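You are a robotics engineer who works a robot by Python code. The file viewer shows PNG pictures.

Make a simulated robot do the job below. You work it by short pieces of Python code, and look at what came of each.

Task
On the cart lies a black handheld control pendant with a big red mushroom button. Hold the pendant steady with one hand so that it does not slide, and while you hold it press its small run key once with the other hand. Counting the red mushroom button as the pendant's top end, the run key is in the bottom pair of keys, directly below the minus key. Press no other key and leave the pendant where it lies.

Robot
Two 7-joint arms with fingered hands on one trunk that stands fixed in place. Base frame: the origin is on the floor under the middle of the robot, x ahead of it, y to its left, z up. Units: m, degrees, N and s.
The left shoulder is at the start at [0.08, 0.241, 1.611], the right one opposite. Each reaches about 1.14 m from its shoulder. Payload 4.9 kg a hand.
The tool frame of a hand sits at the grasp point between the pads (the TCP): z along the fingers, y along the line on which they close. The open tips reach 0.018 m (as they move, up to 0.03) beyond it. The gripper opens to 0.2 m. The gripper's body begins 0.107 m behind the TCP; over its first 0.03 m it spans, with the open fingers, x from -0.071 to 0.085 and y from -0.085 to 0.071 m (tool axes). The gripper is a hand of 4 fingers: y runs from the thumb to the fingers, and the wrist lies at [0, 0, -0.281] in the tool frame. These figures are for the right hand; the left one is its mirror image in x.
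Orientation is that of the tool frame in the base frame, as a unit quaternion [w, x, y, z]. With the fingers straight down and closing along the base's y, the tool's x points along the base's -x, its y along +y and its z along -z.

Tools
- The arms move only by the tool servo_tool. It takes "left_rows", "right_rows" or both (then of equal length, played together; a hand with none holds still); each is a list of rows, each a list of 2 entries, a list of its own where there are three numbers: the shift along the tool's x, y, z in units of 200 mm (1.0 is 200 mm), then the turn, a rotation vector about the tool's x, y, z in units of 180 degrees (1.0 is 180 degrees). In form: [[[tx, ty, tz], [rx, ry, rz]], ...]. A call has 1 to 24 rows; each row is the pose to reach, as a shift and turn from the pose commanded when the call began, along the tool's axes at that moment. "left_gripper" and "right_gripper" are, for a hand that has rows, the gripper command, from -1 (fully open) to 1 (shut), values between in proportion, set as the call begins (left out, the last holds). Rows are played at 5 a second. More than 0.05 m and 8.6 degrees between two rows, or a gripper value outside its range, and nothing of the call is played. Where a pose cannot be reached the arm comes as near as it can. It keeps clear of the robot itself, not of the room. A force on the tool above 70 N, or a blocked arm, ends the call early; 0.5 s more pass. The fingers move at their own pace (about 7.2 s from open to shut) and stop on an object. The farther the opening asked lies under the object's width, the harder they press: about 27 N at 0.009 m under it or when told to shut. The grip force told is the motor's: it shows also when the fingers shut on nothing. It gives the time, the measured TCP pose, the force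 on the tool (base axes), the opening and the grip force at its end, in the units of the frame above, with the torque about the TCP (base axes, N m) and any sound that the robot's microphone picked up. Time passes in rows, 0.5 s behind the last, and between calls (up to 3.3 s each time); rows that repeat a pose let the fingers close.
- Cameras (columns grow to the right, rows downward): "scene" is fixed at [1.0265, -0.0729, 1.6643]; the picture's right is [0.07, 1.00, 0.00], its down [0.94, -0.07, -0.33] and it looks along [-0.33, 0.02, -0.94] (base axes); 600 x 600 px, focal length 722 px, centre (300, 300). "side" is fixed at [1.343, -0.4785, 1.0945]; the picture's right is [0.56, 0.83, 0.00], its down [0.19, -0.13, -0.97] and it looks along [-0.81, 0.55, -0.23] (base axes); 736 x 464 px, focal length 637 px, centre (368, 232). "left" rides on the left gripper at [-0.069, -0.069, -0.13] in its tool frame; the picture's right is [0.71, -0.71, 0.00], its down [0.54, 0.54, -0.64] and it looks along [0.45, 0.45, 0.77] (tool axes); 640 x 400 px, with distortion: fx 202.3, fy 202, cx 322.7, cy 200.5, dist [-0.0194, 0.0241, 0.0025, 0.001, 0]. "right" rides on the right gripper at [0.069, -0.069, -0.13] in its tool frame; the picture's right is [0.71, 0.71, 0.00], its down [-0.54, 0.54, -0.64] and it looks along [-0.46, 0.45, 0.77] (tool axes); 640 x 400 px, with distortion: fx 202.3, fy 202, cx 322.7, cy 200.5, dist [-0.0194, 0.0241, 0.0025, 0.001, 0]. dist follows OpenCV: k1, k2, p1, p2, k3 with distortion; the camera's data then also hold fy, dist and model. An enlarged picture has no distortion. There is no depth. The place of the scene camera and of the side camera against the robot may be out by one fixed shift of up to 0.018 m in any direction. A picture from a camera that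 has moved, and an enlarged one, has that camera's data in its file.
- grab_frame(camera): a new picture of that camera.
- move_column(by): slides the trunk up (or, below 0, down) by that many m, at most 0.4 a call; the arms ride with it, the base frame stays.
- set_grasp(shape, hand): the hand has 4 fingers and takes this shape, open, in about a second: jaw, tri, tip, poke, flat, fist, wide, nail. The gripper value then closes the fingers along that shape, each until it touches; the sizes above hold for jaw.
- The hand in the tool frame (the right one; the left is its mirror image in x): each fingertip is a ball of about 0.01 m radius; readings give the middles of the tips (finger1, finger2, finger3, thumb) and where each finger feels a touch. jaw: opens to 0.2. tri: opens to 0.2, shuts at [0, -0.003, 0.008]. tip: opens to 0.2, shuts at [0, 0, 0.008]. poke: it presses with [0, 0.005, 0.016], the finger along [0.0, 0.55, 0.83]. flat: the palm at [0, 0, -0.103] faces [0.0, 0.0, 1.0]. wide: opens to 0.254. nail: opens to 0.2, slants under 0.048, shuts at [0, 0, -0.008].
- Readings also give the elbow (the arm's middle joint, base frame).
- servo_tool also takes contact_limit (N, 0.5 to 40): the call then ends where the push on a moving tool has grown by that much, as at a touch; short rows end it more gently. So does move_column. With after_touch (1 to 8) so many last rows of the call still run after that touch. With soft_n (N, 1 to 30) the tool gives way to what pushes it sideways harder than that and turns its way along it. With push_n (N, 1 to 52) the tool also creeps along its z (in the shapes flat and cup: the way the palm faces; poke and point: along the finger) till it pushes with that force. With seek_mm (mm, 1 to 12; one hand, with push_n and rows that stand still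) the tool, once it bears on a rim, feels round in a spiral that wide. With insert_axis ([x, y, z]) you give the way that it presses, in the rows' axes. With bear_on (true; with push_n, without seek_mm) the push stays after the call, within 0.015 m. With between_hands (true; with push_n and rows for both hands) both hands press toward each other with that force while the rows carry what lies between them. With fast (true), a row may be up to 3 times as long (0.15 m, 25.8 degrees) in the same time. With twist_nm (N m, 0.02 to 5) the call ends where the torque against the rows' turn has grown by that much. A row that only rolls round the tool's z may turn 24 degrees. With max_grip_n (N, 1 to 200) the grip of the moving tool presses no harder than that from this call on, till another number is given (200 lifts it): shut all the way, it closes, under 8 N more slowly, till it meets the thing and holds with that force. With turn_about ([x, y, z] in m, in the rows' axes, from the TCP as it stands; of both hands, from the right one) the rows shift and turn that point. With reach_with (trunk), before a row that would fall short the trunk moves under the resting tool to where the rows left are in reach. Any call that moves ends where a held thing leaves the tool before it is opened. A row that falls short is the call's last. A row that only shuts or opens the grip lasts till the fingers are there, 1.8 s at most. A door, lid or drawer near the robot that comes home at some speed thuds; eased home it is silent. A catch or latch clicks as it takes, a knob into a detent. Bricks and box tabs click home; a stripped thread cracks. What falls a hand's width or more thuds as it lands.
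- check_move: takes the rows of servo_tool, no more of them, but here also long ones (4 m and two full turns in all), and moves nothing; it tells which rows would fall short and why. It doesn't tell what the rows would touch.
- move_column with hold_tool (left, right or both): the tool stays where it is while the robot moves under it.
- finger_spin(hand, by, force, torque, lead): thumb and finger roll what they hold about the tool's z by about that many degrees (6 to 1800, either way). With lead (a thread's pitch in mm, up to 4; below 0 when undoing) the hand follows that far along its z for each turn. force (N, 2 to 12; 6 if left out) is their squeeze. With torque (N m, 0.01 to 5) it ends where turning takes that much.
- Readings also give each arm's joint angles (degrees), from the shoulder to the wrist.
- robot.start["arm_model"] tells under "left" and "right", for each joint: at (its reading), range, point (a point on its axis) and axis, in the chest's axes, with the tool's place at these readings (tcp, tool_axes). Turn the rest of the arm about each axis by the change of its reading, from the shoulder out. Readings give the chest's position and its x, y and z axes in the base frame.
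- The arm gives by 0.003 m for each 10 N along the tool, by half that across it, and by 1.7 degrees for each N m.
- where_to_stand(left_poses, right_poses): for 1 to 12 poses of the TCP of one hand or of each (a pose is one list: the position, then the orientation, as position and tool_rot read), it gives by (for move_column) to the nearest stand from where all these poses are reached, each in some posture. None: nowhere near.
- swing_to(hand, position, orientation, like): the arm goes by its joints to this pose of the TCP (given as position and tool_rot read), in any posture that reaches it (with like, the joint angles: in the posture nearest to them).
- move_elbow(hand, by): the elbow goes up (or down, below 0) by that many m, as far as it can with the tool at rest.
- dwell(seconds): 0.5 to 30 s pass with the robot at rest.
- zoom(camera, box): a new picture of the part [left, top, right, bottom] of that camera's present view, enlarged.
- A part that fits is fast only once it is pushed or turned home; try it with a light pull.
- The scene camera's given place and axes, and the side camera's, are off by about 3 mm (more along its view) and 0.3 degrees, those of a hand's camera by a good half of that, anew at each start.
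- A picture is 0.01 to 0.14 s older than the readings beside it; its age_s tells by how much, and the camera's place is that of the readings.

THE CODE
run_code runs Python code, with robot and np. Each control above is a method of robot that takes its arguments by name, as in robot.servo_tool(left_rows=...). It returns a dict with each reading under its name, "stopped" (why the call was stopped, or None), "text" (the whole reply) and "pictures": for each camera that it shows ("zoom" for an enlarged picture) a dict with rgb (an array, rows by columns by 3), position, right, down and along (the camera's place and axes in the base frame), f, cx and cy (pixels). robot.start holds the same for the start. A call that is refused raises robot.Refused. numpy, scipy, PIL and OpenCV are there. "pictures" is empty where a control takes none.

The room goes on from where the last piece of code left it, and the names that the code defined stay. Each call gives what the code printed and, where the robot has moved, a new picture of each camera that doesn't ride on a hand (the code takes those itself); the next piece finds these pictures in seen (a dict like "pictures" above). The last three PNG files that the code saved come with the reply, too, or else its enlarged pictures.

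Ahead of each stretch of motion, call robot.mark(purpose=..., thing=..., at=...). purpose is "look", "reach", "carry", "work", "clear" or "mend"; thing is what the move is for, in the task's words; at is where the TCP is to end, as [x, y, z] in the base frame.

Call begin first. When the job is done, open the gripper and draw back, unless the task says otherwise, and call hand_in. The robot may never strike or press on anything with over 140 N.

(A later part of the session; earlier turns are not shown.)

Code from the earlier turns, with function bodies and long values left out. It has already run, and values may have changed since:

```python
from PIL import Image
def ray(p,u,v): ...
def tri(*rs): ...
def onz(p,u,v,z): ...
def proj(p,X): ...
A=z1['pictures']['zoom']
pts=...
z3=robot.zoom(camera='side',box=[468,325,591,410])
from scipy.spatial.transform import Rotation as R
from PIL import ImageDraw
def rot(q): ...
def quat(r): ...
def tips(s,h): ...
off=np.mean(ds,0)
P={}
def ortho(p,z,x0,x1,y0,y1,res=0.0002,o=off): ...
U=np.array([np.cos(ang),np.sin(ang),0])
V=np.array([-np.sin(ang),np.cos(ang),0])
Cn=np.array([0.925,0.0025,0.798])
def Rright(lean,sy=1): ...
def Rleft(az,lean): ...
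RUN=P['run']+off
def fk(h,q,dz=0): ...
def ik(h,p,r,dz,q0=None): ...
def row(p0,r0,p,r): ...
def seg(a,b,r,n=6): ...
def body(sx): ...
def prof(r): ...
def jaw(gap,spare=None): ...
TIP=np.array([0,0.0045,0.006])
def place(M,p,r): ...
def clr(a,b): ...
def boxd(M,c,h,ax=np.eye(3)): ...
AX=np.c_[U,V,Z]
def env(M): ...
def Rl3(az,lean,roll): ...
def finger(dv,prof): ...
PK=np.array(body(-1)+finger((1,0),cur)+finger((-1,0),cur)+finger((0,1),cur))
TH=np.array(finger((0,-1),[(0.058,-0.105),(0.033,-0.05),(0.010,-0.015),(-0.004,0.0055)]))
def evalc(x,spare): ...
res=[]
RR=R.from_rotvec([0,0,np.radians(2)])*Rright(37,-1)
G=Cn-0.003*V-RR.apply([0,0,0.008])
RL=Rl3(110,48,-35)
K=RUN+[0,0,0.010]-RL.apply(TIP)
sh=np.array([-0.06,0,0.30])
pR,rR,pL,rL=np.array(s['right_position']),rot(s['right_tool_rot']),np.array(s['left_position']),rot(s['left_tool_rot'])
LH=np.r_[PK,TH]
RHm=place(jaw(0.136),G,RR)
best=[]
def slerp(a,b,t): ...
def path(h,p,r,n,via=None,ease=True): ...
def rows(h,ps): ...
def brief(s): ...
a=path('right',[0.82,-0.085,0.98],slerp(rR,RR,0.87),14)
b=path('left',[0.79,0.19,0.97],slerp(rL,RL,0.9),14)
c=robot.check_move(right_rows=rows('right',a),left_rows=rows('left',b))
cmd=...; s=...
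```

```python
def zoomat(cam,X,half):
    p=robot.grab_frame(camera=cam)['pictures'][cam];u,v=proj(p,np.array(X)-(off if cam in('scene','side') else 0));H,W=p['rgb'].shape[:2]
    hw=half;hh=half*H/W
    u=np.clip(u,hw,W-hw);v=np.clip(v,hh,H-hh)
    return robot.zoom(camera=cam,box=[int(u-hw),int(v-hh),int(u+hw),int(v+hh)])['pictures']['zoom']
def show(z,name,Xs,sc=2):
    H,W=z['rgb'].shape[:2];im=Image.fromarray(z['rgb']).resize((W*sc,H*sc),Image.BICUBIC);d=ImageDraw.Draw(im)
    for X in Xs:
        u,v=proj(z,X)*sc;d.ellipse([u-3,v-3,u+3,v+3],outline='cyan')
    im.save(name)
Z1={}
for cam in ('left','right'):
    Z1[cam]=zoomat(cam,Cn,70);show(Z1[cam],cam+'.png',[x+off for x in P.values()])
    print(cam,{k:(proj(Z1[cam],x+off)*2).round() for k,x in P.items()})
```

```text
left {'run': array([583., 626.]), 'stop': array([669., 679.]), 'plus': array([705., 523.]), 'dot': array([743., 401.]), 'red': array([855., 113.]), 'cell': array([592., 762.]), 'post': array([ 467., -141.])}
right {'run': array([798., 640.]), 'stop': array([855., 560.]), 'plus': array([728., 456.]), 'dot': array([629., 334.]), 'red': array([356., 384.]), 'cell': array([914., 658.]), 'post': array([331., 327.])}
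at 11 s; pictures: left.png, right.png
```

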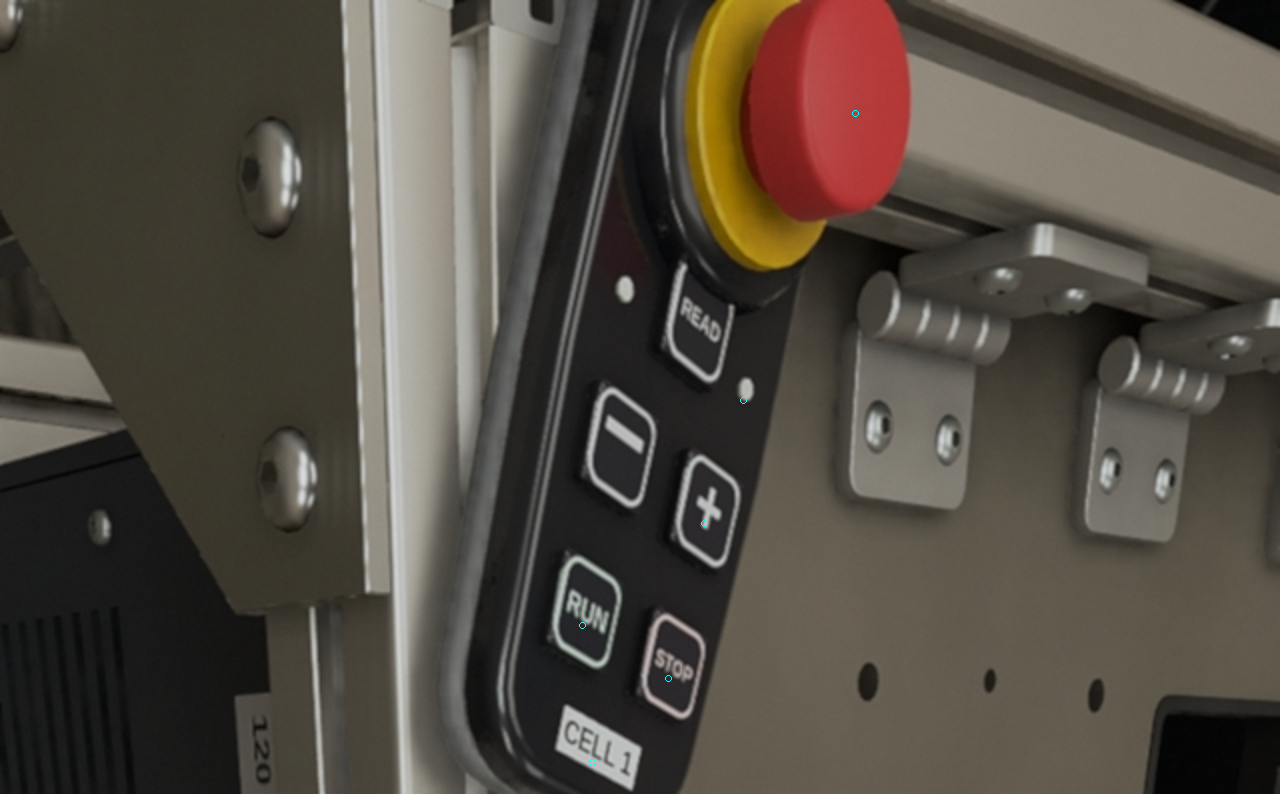

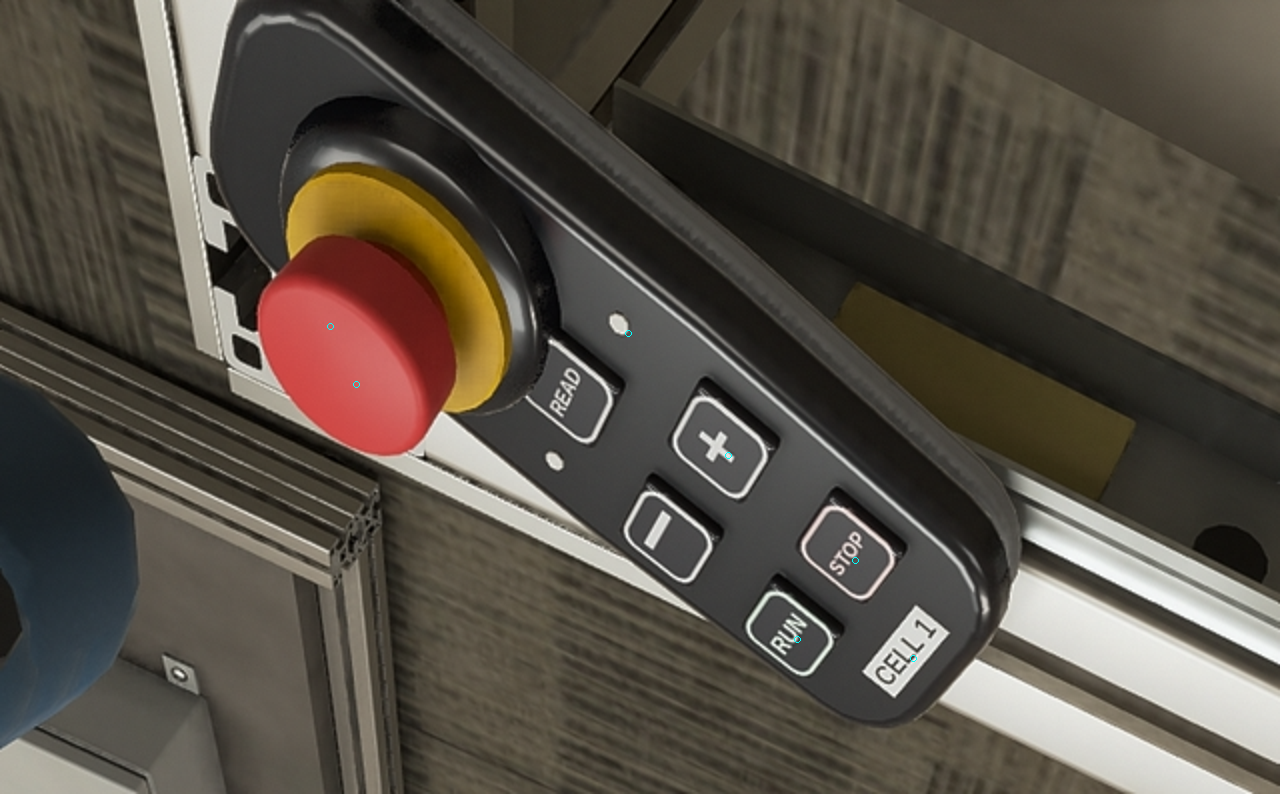

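```python
o2={'run':((587,612),(789.5,633)),'stop':((673,665),(847,552)),'plus':((708,509),(719,446)),'dot':((746,389),(619,323)),'dot2':((625,289),(554,461)),'cell':((598,748),(906.5,651)),'minus':((622,447),(667,535))}
Q={}
for k,(a_,b_) in o2.items():
    Q[k],e=tri(ray(Z1['left'],a_[0]/2,a_[1]/2),ray(Z1['right'],b_[0]/2,b_[1]/2));print(k,Q[k],round(e[0],4),Q[k]-P[k] if k in P else '')
off2=np.mean([Q[k]-P[k] for k in Q if k in P],0);print(off2)
d1=Q['plus']+Q['minus']-Q['run']-Q['stop'];d2=(Q['dot']+Q['dot2'])/2-Q['cell'];print(np.degrees(np.arctan2(d1[1],d1[0])),np.degrees(np.arctan2(d2[1],d2[0])))
# scene-camera-only offset
osc=np.mean([Q[k]-onz(A,*pts[k][0],Q[k][2]-off2[2]) for k in Q if k in P],0);print(osc)
c0=(Q['dot']+Q['dot2'])/2
for n,uv in (('near',(352,49)),('far',(248,551)),('left',(408,260)),('right',(207,260))):
    X=onz(A,*uv,0.799-osc[2])+osc;print(n,X,(X-c0)@AX)
def outline(c,z,L=0.0695,W=0.025,r=0.017):
    o=[]
    for su,sv,a0 in ((1,1,0),(-1,1,90),(-1,-1,180),(1,-1,270)):
        for t in np.radians(np.linspace(a0,a0+90,5)):
            X=c+U*(su*(L-r)+r*np.cos(t))+V*(sv*(W-r)+r*np.sin(t));X[2]=z;o.append(X)
    return o
Cc=(onz(A,352,49,0.799-osc[2])+onz(A,248,551,0.799-osc[2]))/2+osc;Cc=Cc-V*((Cc-c0)@V);print(Cc)
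show(z3['pictures']['zoom'],'a.png',[x-(2*off2-osc) for x in outline(Cc,0.799)+outline(Cc,0.786)])
show(Z1['right'],'b.png',outline(Cc,0.799)+outline(Cc,0.786))
```

```text
run [0.8915 0.0256 0.8072] 0.0002 [ 0.0149 -0.0048 -0.0038]
stop [0.8844 0.0037 0.807 ] 0.0003 [ 0.015  -0.0049 -0.0039]
plus [ 0.9085 -0.0043  0.807 ] 0.0002 [ 0.0151 -0.0049 -0.0042]
dot [ 0.9273 -0.0152  0.8049] 0.0 [ 0.0149 -0.0049 -0.0042]
dot2 [0.9374 0.0156 0.8052] 0.0002 
cell [0.8711 0.0201 0.8046] 0.0004 [ 0.015  -0.0052 -0.0037]
minus [0.9156 0.0176 0.8071] 0.0 
[ 0.015  -0.0049 -0.004 ]
-18.33531282329355 -18.004279949154753
[ 0.0156 -0.0044 -0.004 ]
near [0.8606 0.0237 0.799 ] [-0.0754  0.0002 -0.0061]
far [ 0.9944 -0.0187  0.799 ] [ 0.0649  0.0012 -0.0061]
left [0.9206 0.0328 0.799 ] [-0.0212  0.0274 -0.0061]
right [ 0.9166 -0.0226  0.799 ] [-0.008  -0.0265 -0.0061]
[0.9273 0.0018 0.799 ]
at 11 s; pictures: a.png, b.png
```

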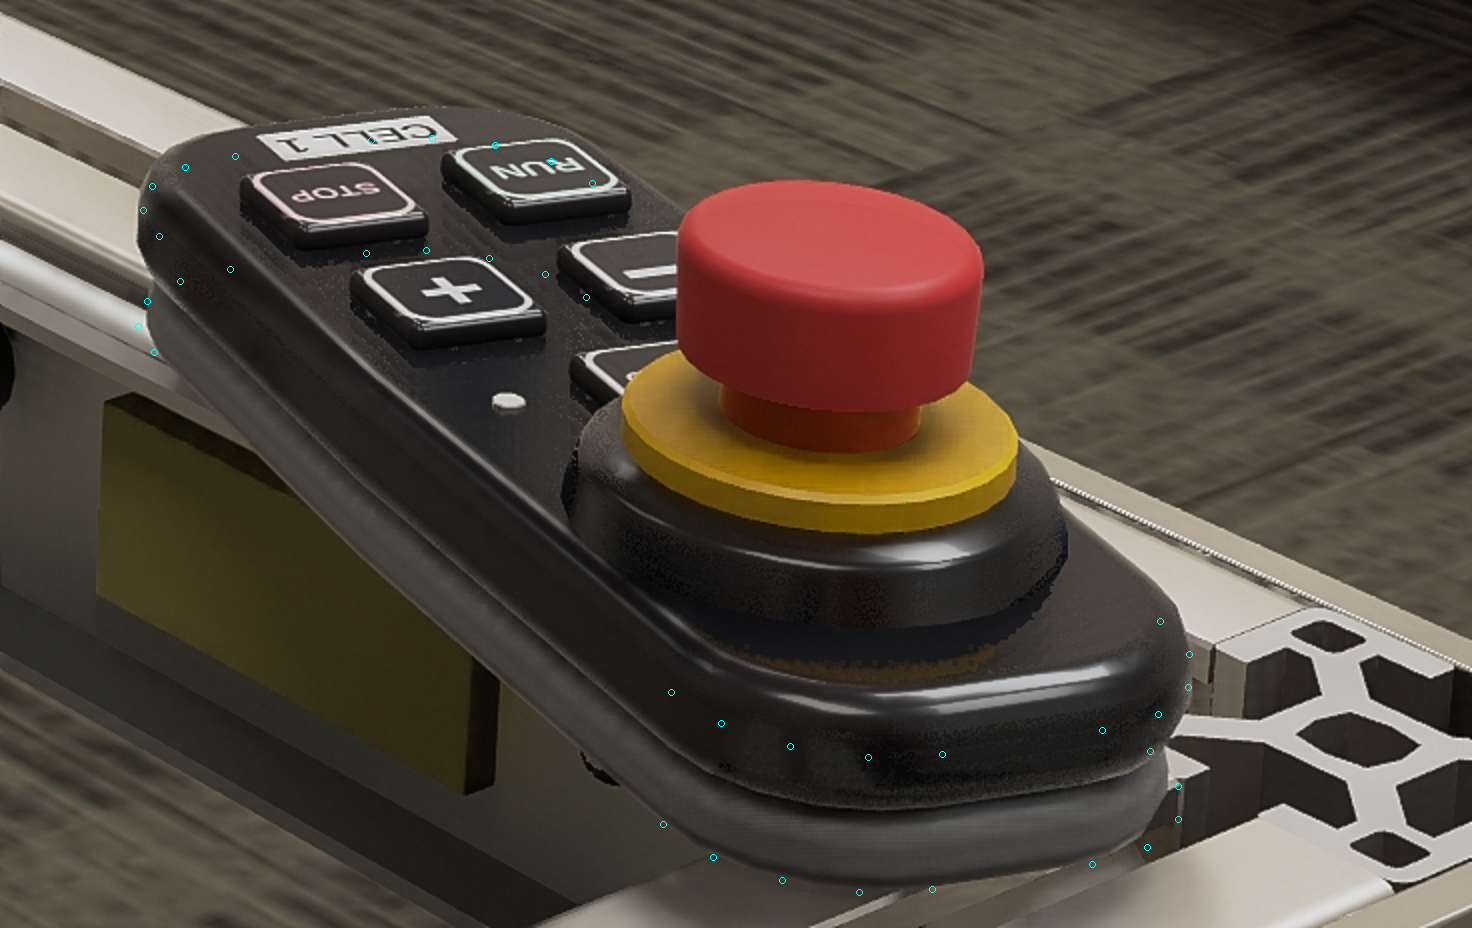

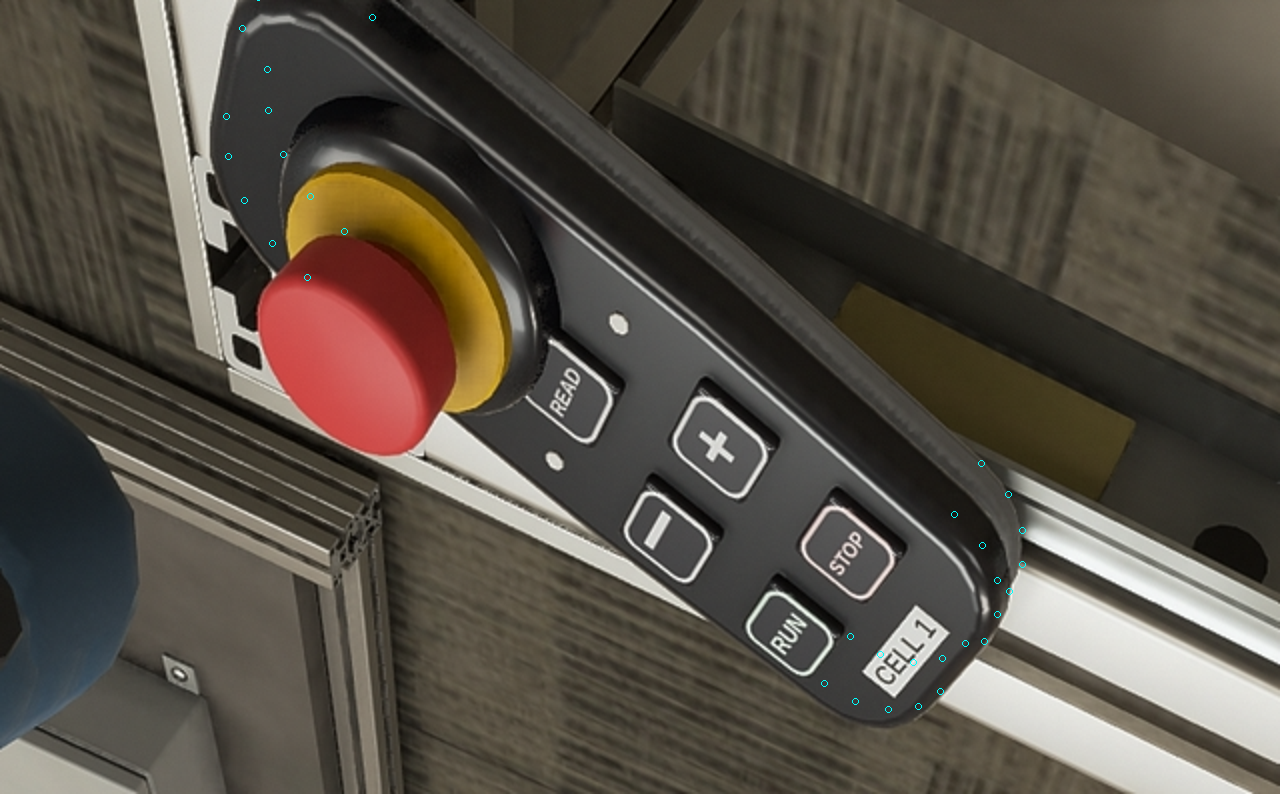

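```python
off=off2;RUN=Q['run'];Cn=np.array([0.9273,0.0018,0.7975]);TIP=np.array([0,0,0.007])
TH=np.array(finger((0,-1),[(0.058,-0.105),(0.035,-0.05),(0.014,-0.014),(0.0,0.007)]));LH=np.r_[PK,TH]
RR=R.from_rotvec([0,0,np.radians(1)])*Rright(37,-1);G=Cn-0.003*V-RR.apply([0,0,0.008])
res=[]
for az in range(97,130,3):
    for lean in range(40,60,2):
        for roll in range(-48,-18,3):
            if az-roll>152: continue
            c,e,t=evalc([37,1,-0.003,az,lean,roll],None)
            if e>0.009: res.append((round(c,4),round(e,4),round(t),az,lean,roll))
res.sort(reverse=True)
for x in res[:6]:print(*x)
print(evalc([37,1,-0.003,110,48,-35],None))
RL=Rl3(*res[0][3:]);K=RUN+[0,0,0.010]-RL.apply(TIP)
dvec=np.array([np.cos(np.radians(120))*0.866,np.sin(np.radians(120))*0.866,0.5])
Wt=K+[0,0,0.008]+0.09*dvec
def sync(s):
    for h in ('left','right'):cmd[h]=(np.array(s[h+'_position']),rot(s[h+'_tool_rot']))
sync(s)
a=path('right',G+[0,0,0.028],RR,12,via=G+[-0.01,-0.02,0.11]);b=path('left',Wt,RL,12)
print([round(clr(place(jaw(0.164),*x),place(LH,*y)),3) for x,y in zip(a,b)])
print([round(env(place(jaw(0.164),*x)),3) for x in a])
c=robot.check_move(right_rows=rows('right',a),left_rows=rows('left',b));print(c['text'])
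if c['text'].startswith('every row') and min(env(place(jaw(0.164),*x)) for x in a)>0.008:
    robot.mark(purpose='reach',thing='control pendant',at=[float(x) for x in G])
    s=robot.servo_tool(right_rows=rows('right',a),left_rows=rows('left',b));print(s['text'])
    cmd={'right':a[-1],'left':b[-1]}
    for h in cmd:print(h,np.array(s[h+'_position'])-cmd[h][0],np.degrees((rot(s[h+'_tool_rot'])*cmd[h][1].inv()).as_rotvec()))
    print((tips(s,'right')-Cn)@AX)
    for cam in ('left','right'):show(robot.grab_frame(camera=cam)['pictures'][cam],cam+'.png',list(Q.values()))
```

```text
0.0135 0.0091 30 103 54 -33
0.013 0.0095 32 100 56 -33
0.0127 0.0107 29 103 52 -33
0.0122 0.011 30 100 54 -33
0.0122 0.0102 30 103 52 -36
0.0119 0.0123 27 103 50 -33
(np.float64(0.0075244309676971936), np.float64(0.009802817798731003), np.float64(26.616689509883738))
[np.float64(0.184), np.float64(0.172), np.float64(0.16), np.float64(0.146), np.float64(0.134), np.float64(0.117), np.float64(0.102), np.float64(0.088), np.float64(0.077), np.float64(0.069), np.float64(0.064), np.float64(0.061)]
[np.float64(0.154), np.float64(0.14), np.float64(0.122), np.float64(0.104), np.float64(0.085), np.float64(0.068), np.float64(0.054), np.float64(0.043), np.float64(0.036), np.float64(0.033), np.float64(0.023), np.float64(0.016)]
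every row is in reach
left fingertips at the last pose, as now bent (base frame): [[0.869, 0.145, 0.882], [0.821, 0.141, 0.875], [0.818, 0.112, 0.913], [0.852, 0.092, 0.87]]
right fingertips at the last pose, as now bent (base frame): [[0.904, -0.07, 0.77], [0.838, 0.025, 0.824], [0.946, 0.069, 0.879], [1.013, -0.027, 0.825]]
time: 14.4
left_position: [0.8508, 0.0998, 0.8763]
left_tool_rot: [-0.079, -0.35, 0.819, -0.447]
left_ft_force: [0.7, 1.1, -0.4]
left_torque: [-0.01, 0.03, -0.02]
left_finger_gap: 0.0001
left_grasp_force: 0.0
left_shape: poke
left_fingertips: [[-0.0341, -0.0002, -0.0388], [0.0008, 0.0337, -0.0389], [0.0338, -0.0008, -0.0391], [-0.0003, 0.0, 0.007]]
left_joint angles: [-0.7, 38.7, 12.3, 68.3, 46.8, -97.7, 137.2]
left_elbow: [0.3883, 0.2456, 0.9674]
right_position: [0.9236, -0.0056, 0.8312]
right_tool_rot: [0.256, -0.566, 0.76, 0.19]
right_ft_force: [0.5, 0.3, -0.1]
right_torque: [0.01, -0.03, -0.02]
right_finger_gap: 0.16
right_grasp_force: 0.0
right_shape: jaw
right_fingertips: [[0.0909, 0.0006, 0.0083], [-0.0003, 0.0918, 0.0082], [-0.0901, 0.0, 0.0083], [0.0002, -0.0923, 0.0081]]
right_joint angles: [-1.8, 52.1, -9.2, 45.3, 40.8, -80.7, -155.8]
right_elbow: [0.4587, -0.2233, 1.0492]
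left joints allow a turn about the tool's z of: [310.0, -40.0]
right joints allow a turn about the tool's z of: [350.0, -20.0]
trunk travel left (down, up): [-0.309, 0.531]
chest position: [0.0071, -0.0003, 1.293]
chest axes: [[1.0, 0.0, -0.0058], [0.0, 1.0, -0.0004], [0.0058, 0.0004, 1.0]]
right [-0.0014  0.0001 -0.0007] [ 0.1645 -0.1092  0.3338]
left [-0.0004  0.0011  0.002 ] [-0.0413  0.125   0.2121]
[[-0.0002 -0.0756 -0.0279]
 [-0.0931 -0.0051  0.0273]
 [-0.0031  0.0686  0.0815]
 [ 0.0909 -0.0013  0.0272]]
at 14 s; pictures: scene, side, left.png, right.png
```

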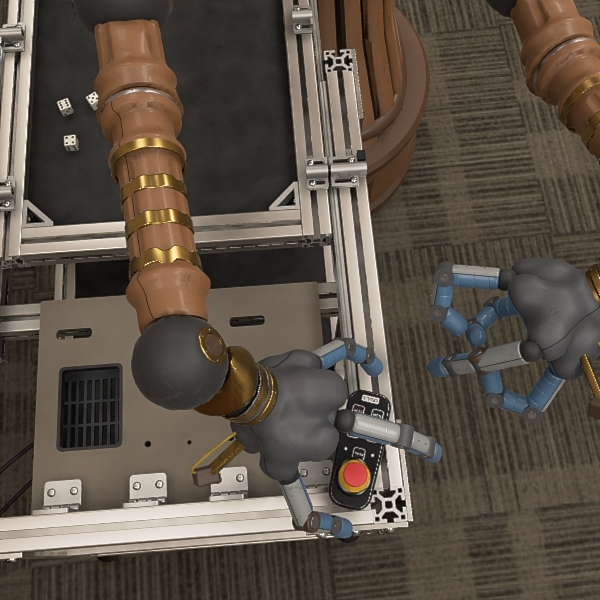

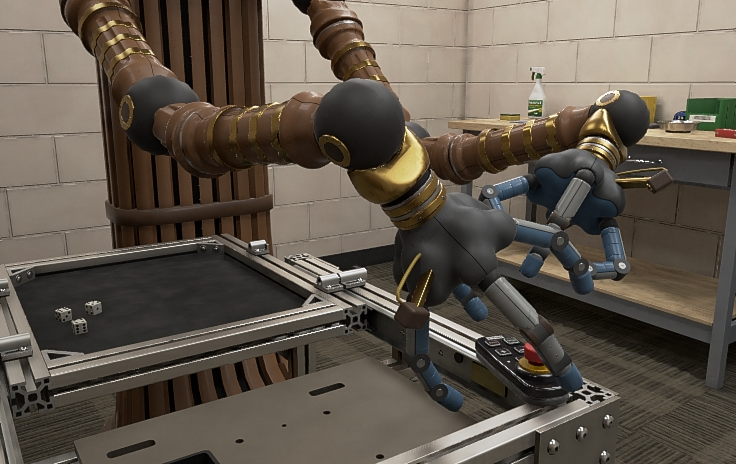

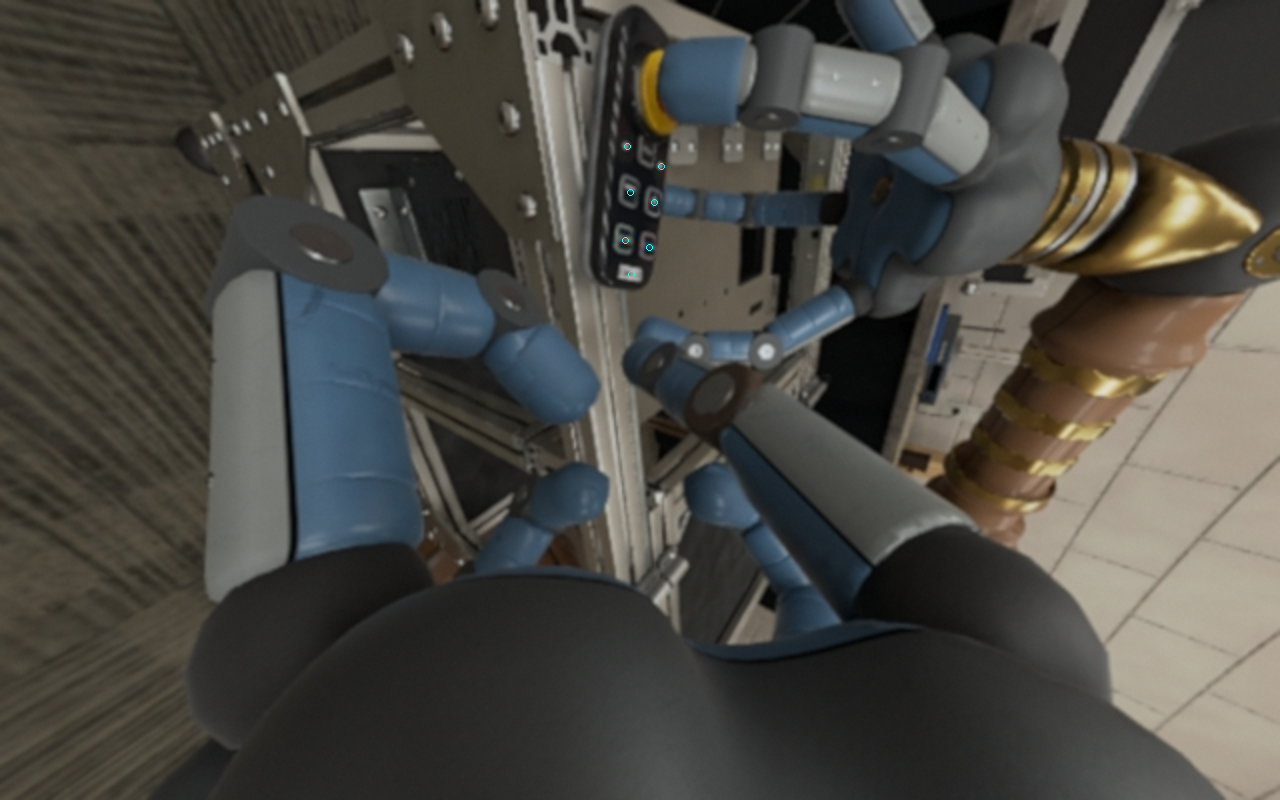

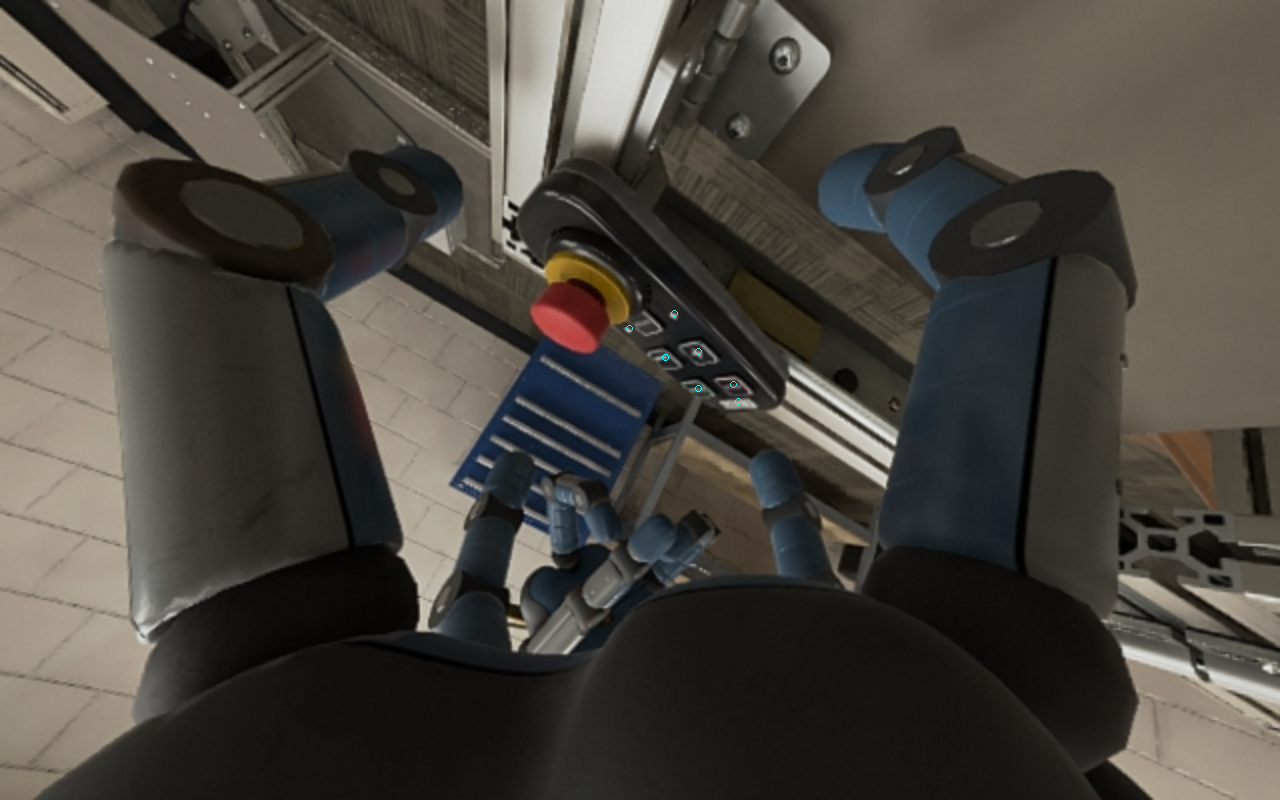

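```python
sync(s)
a=path('right',G,RR,5)
s=robot.servo_tool(right_rows=rows('right',a),contact_limit=5);brief(s);print((tips(s,'right')-Cn)@AX)
T=(tips(s,'right')-Cn)@AX
if s['stopped'] is None and abs(T[1,0]+T[3,0])<0.004 and abs(T[1,2])<0.002:
    robot.mark(purpose='work',thing='control pendant (hold it steady)',at=[float(x) for x in G])
    s=robot.servo_tool(right_rows=[[[0,0,0],[0,0,0]]]*3,right_gripper=-0.34,max_grip_n=10);print(s['text']);print((tips(s,'right')-Cn)@AX)
for cam in ('left','right'):show(robot.grab_frame(camera=cam)['pictures'][cam],cam+'.png',list(Q.values()))
```

```text
stopped None t 15.9 chest [0.007, -0.0004, 1.2931]
left [0.8509, 0.0998, 0.8762] [-0.079, -0.35, 0.819, -0.447] [0.6, 0.1, 0.5] 0.0001 0.0 [-0.7, 38.7, 12.3, 68.3, 46.8, -97.7, 137.2] [0.3883, 0.2456, 0.9674]
right [0.9246, -0.0054, 0.805] [0.252, -0.565, 0.763, 0.187] [-0.6, -0.1, 0.4] 0.16 0.1 [-2.2, 52.5, -9.2, 41.0, 40.8, -77.6, -157.6] [0.4606, -0.2227, 1.0525]
[[ 0.0003 -0.0757 -0.0533]
 [-0.091  -0.0042  0.0016]
 [-0.0017  0.0696  0.0545]
 [ 0.0919 -0.0013  0.0008]]
time: 17.8
left_position: [0.8509, 0.0997, 0.8763]
left_tool_rot: [-0.079, -0.35, 0.819, -0.447]
left_ft_force: [0.1, 1.0, 0.0]
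left_mean force: [0.05, 0.14, -0.14]
left_torque: [-0.04, 0.04, -0.02]
left_finger_gap: 0.0001
left_grasp_force: 0.0
left_shape: poke
left_fingertips: [[-0.0341, -0.0002, -0.0388], [0.0008, 0.0337, -0.0389], [0.0338, -0.0008, -0.0391], [-0.0003, 0.0, 0.007]]
left_joint angles: [-0.7, 38.7, 12.3, 68.3, 46.8, -97.7, 137.2]
left_elbow: [0.3883, 0.2456, 0.9674]
right_position: [0.9246, -0.0055, 0.8051]
right_tool_rot: [0.252, -0.564, 0.764, 0.188]
right_ft_force: [0.4, -0.9, 1.2]
right_mean force: [-0.02, -0.34, 0.3]
right_torque: [0.06, 0.09, -0.01]
right_finger_gap: 0.1289
right_grasp_force: 0.8
right_shape: jaw
right_fingertips: [[0.0662, 0.0006, 0.0085], [0.0003, 0.0748, 0.0077], [-0.0677, -0.0001, 0.008], [0.0005, -0.0796, 0.0076]]
right_touch: [-, [0.001, 0.0688, 0.011], -, [-0.0007, -0.0733, 0.008]]
right_joint angles: [-2.2, 52.5, -9.2, 40.9, 40.8, -77.6, -157.5]
right_elbow: [0.4606, -0.2227, 1.0525]
right joints allow a turn about the tool's z of: [350.0, -10.0]
trunk travel left (down, up): [-0.309, 0.531]
chest position: [0.0068, -0.0004, 1.2932]
chest axes: [[1.0, -0.0001, -0.0058], [0.0001, 1.0, -0.0003], [0.0058, 0.0003, 1.0]]
[[-0.0003 -0.0558 -0.0387]
 [-0.0752 -0.0046  0.0015]
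 [-0.0011  0.0513  0.0416]
 [ 0.0792 -0.0024  0.001 ]]
at 18 s; pictures: scene, side, left.png, right.png
```

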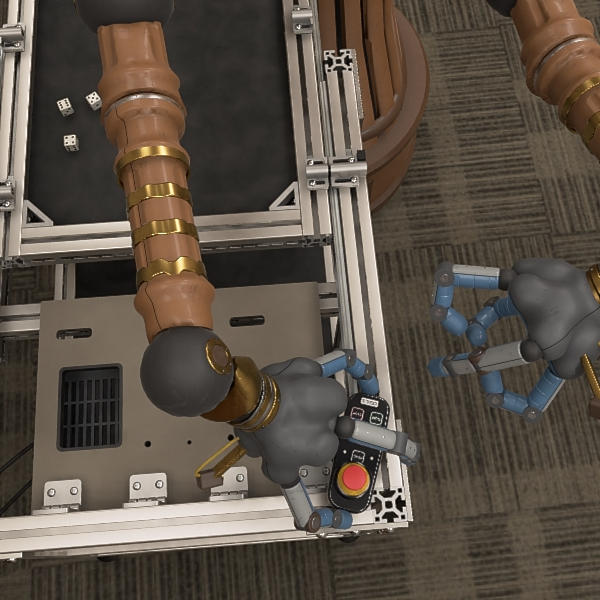

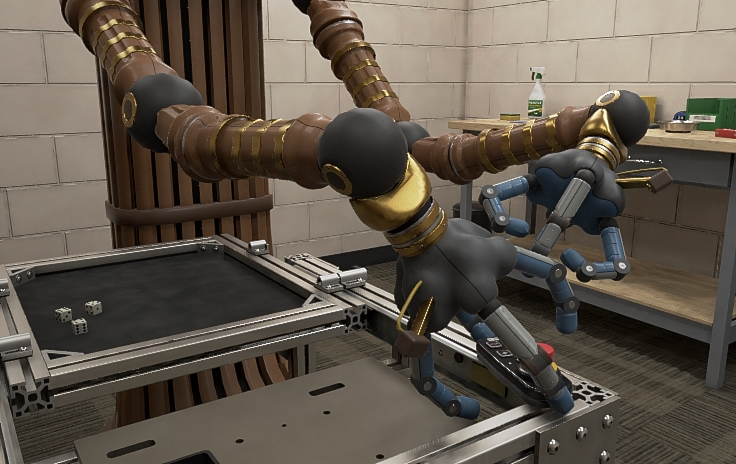

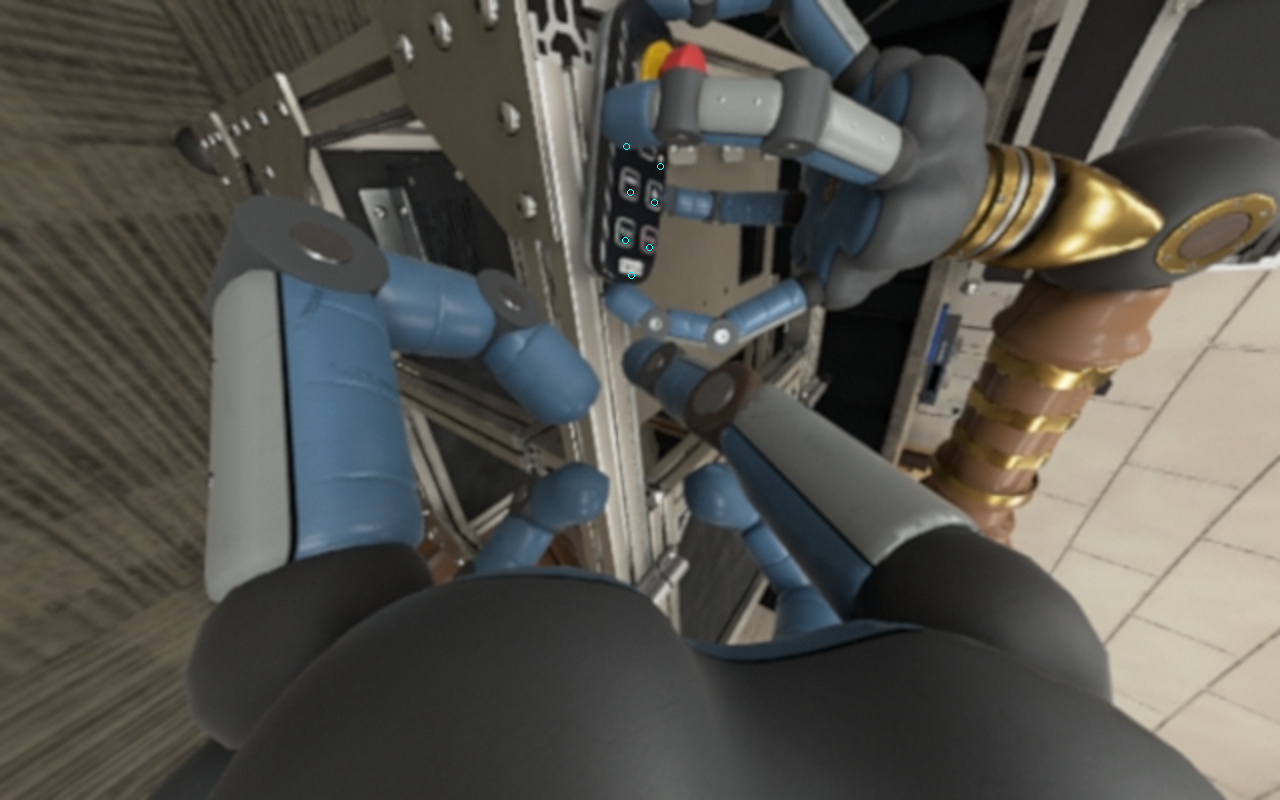

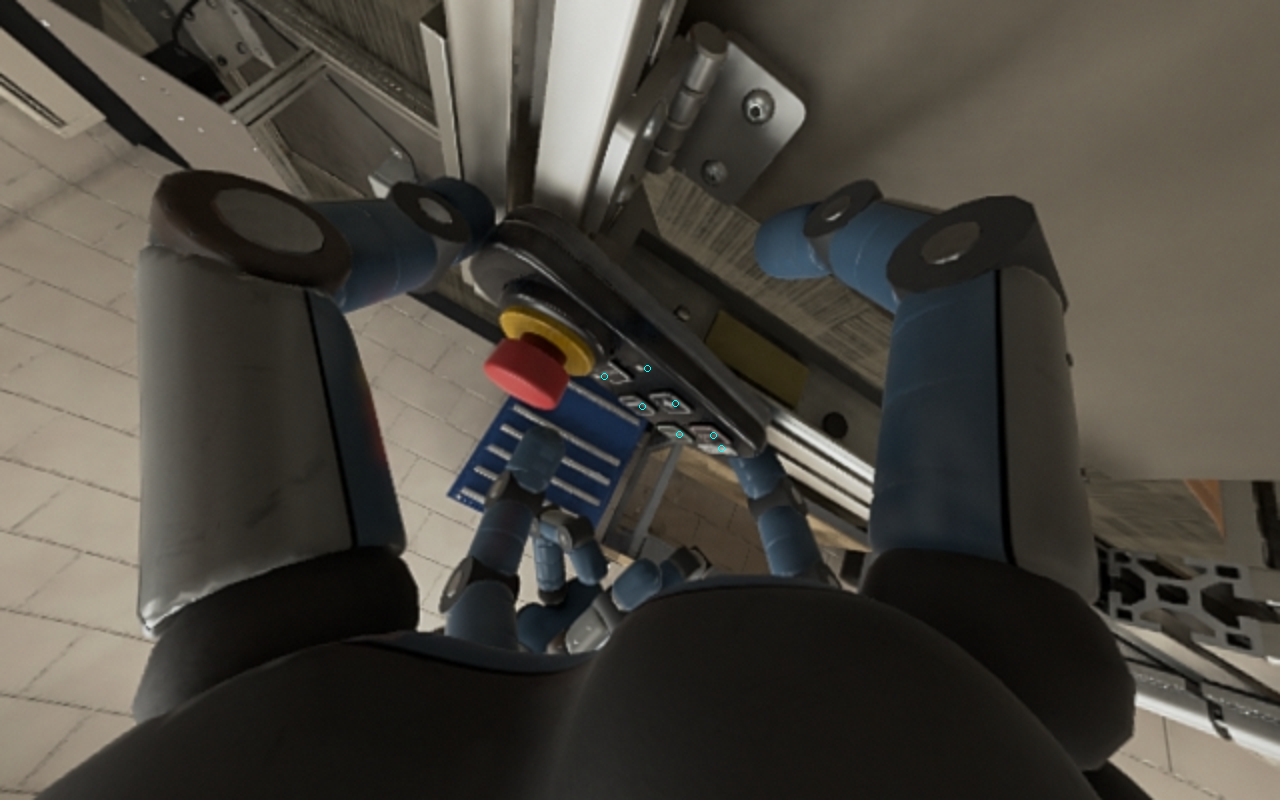

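```python
g=robot.grab_frame(camera='left');print(g['text'])
Z2={}
for cam in ('left','right'):
    Z2[cam]=zoomat(cam,RUN,60);show(Z2[cam],cam+'.png',list(Q.values()))
    print(cam,{k:(proj(Z2[cam],x)*2).round() for k,x in Q.items()})
A2=robot.zoom(camera='scene',box=[290,380,430,520])['pictures']['zoom'];show(A2,'sc.png',[x-osc for x in Q.values()])
```

```text
taken
left {'run': array([649., 408.]), 'stop': array([773., 443.]), 'plus': array([801., 207.]), 'dot': array([834.,  14.]), 'dot2': array([654., -91.]), 'cell': array([679., 589.]), 'minus': array([675., 152.])}
right {'run': array([648., 405.]), 'stop': array([828., 409.]), 'plus': array([627., 243.]), 'dot': array([482.,  56.]), 'dot2': array([253., 102.]), 'cell': array([868., 480.]), 'minus': array([455., 255.])}
at 18 s; pictures: left.png, right.png, sc.png
```

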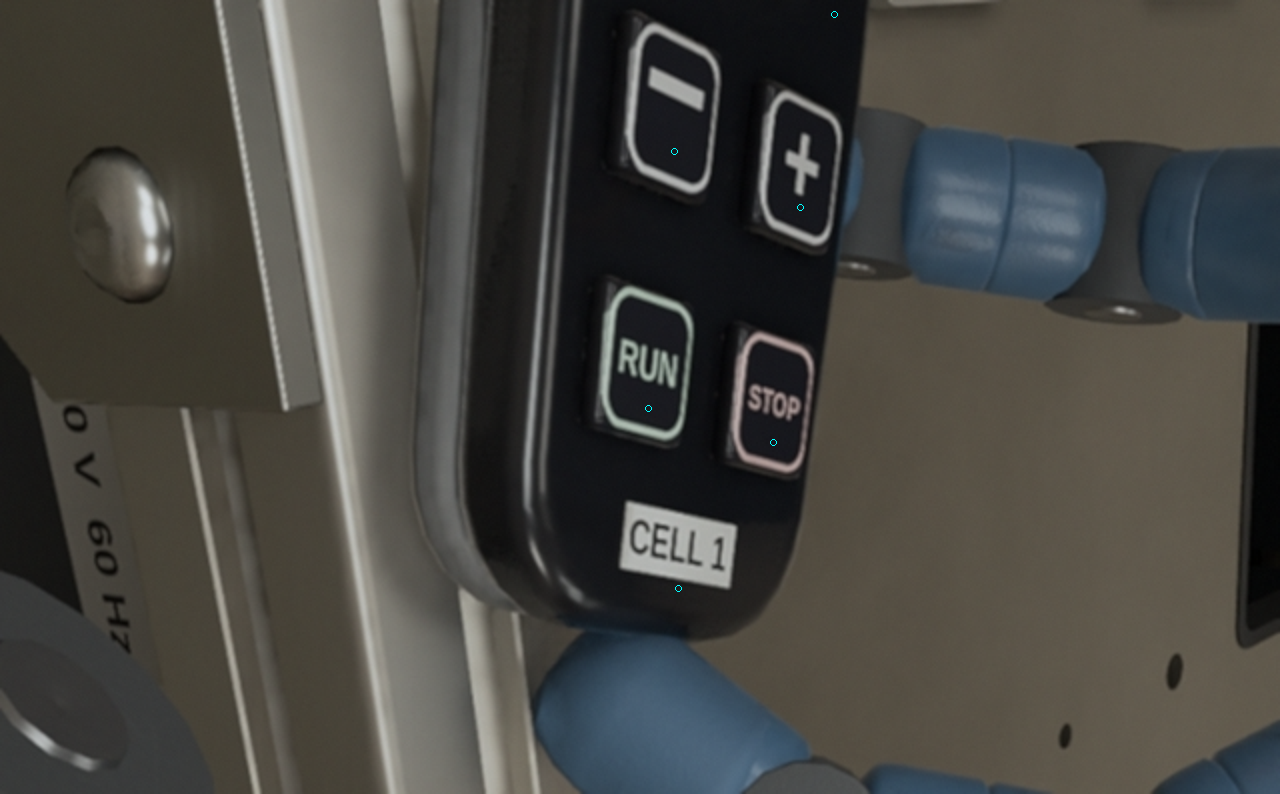

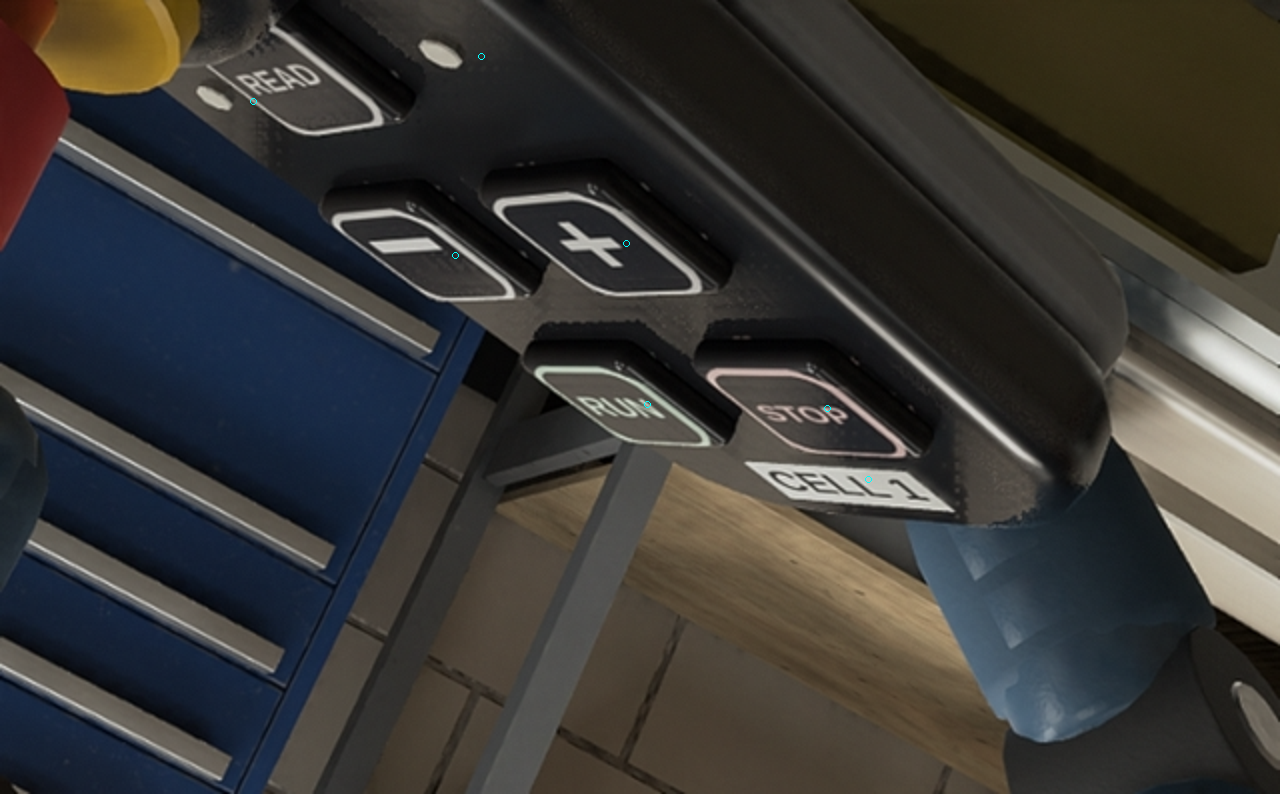

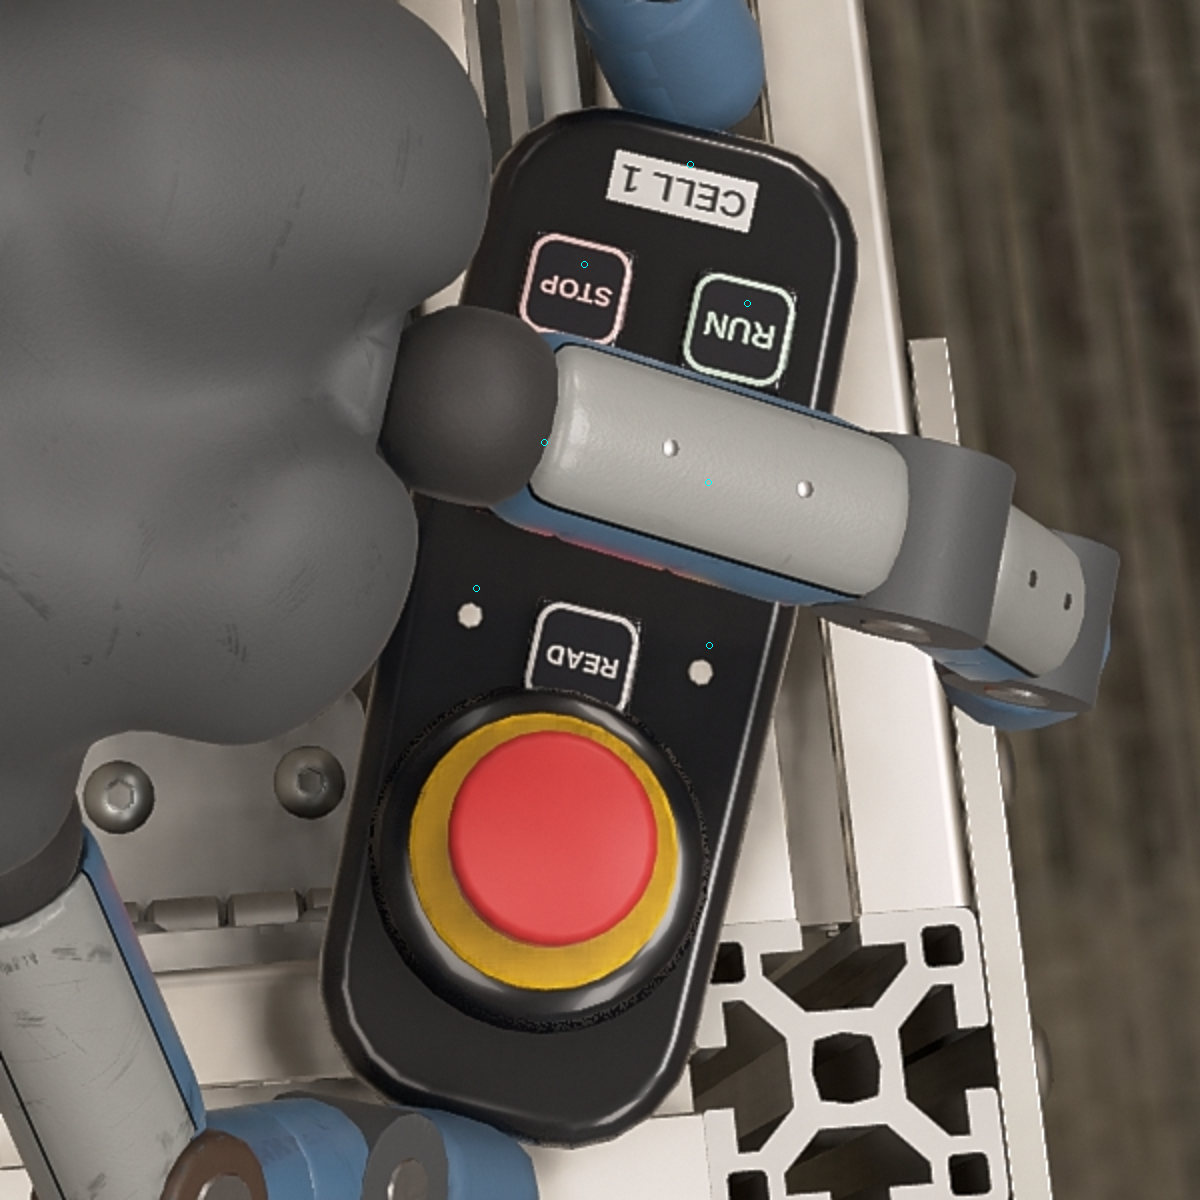

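```python
s=robot.servo_tool(right_rows=[[[0,0,0],[0,0,0]]]*3,right_gripper=-0.28,max_grip_n=10);print(s['text']);print((tips(s,'right')-Cn)@AX)
Z2={}
for cam in ('left','right'):
    Z2[cam]=zoomat(cam,RUN,60);show(Z2[cam],cam+'.png',list(Q.values()))
A2=robot.zoom(camera='scene',box=[290,380,430,520])['pictures']['zoom'];show(A2,'sc.png',[x-osc for x in Q.values()])
```

```text
time: 18.5
left_position: [0.8508, 0.0997, 0.8762]
left_tool_rot: [-0.079, -0.35, 0.819, -0.447]
left_ft_force: [-0.9, -1.1, 0.5]
left_mean force: [0.39, -0.2, -0.06]
left_torque: [-0.02, -0.04, -0.01]
left_finger_gap: 0.0001
left_grasp_force: 0.0
left_shape: poke
left_fingertips: [[-0.0341, -0.0002, -0.0388], [0.0008, 0.0337, -0.0389], [0.0338, -0.0008, -0.0391], [-0.0003, 0.0, 0.007]]
left_joint angles: [-0.7, 38.7, 12.3, 68.2, 46.8, -97.7, 137.2]
left_elbow: [0.3883, 0.2456, 0.9674]
right_position: [0.9245, -0.0054, 0.8049]
right_tool_rot: [0.251, -0.564, 0.764, 0.187]
right_ft_force: [1.0, -1.8, 0.9]
right_mean force: [0.28, -0.77, 0.72]
right_torque: [0.06, 0.05, 0.05]
right_finger_gap: 0.1294
right_grasp_force: 0.1
right_shape: jaw
right_fingertips: [[0.0662, 0.0006, 0.0085], [-0.0016, 0.0749, 0.0077], [-0.0677, -0.0001, 0.008], [-0.0003, -0.0812, 0.0077]]
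right_touch: [-, [0.0024, 0.0708, 0.0135], -, [-0.0002, -0.073, 0.0081]]
right_joint angles: [-2.2, 52.5, -9.3, 41.0, 40.8, -77.6, -157.5]
right_elbow: [0.4606, -0.2227, 1.0525]
right joints allow a turn about the tool's z of: [350.0, -10.0]
trunk travel left (down, up): [-0.309, 0.531]
chest position: [0.0068, -0.0004, 1.2931]
chest axes: [[1.0, 0.0, -0.0058], [0.0, 1.0, -0.0003], [0.0058, 0.0003, 1.0]]
[[-0.0004 -0.0559 -0.0388]
 [-0.0754 -0.0031  0.0024]
 [-0.0012  0.0515  0.0412]
 [ 0.0807 -0.0016  0.0012]]
at 19 s; pictures: scene, side, left.png, right.png, sc.png
```

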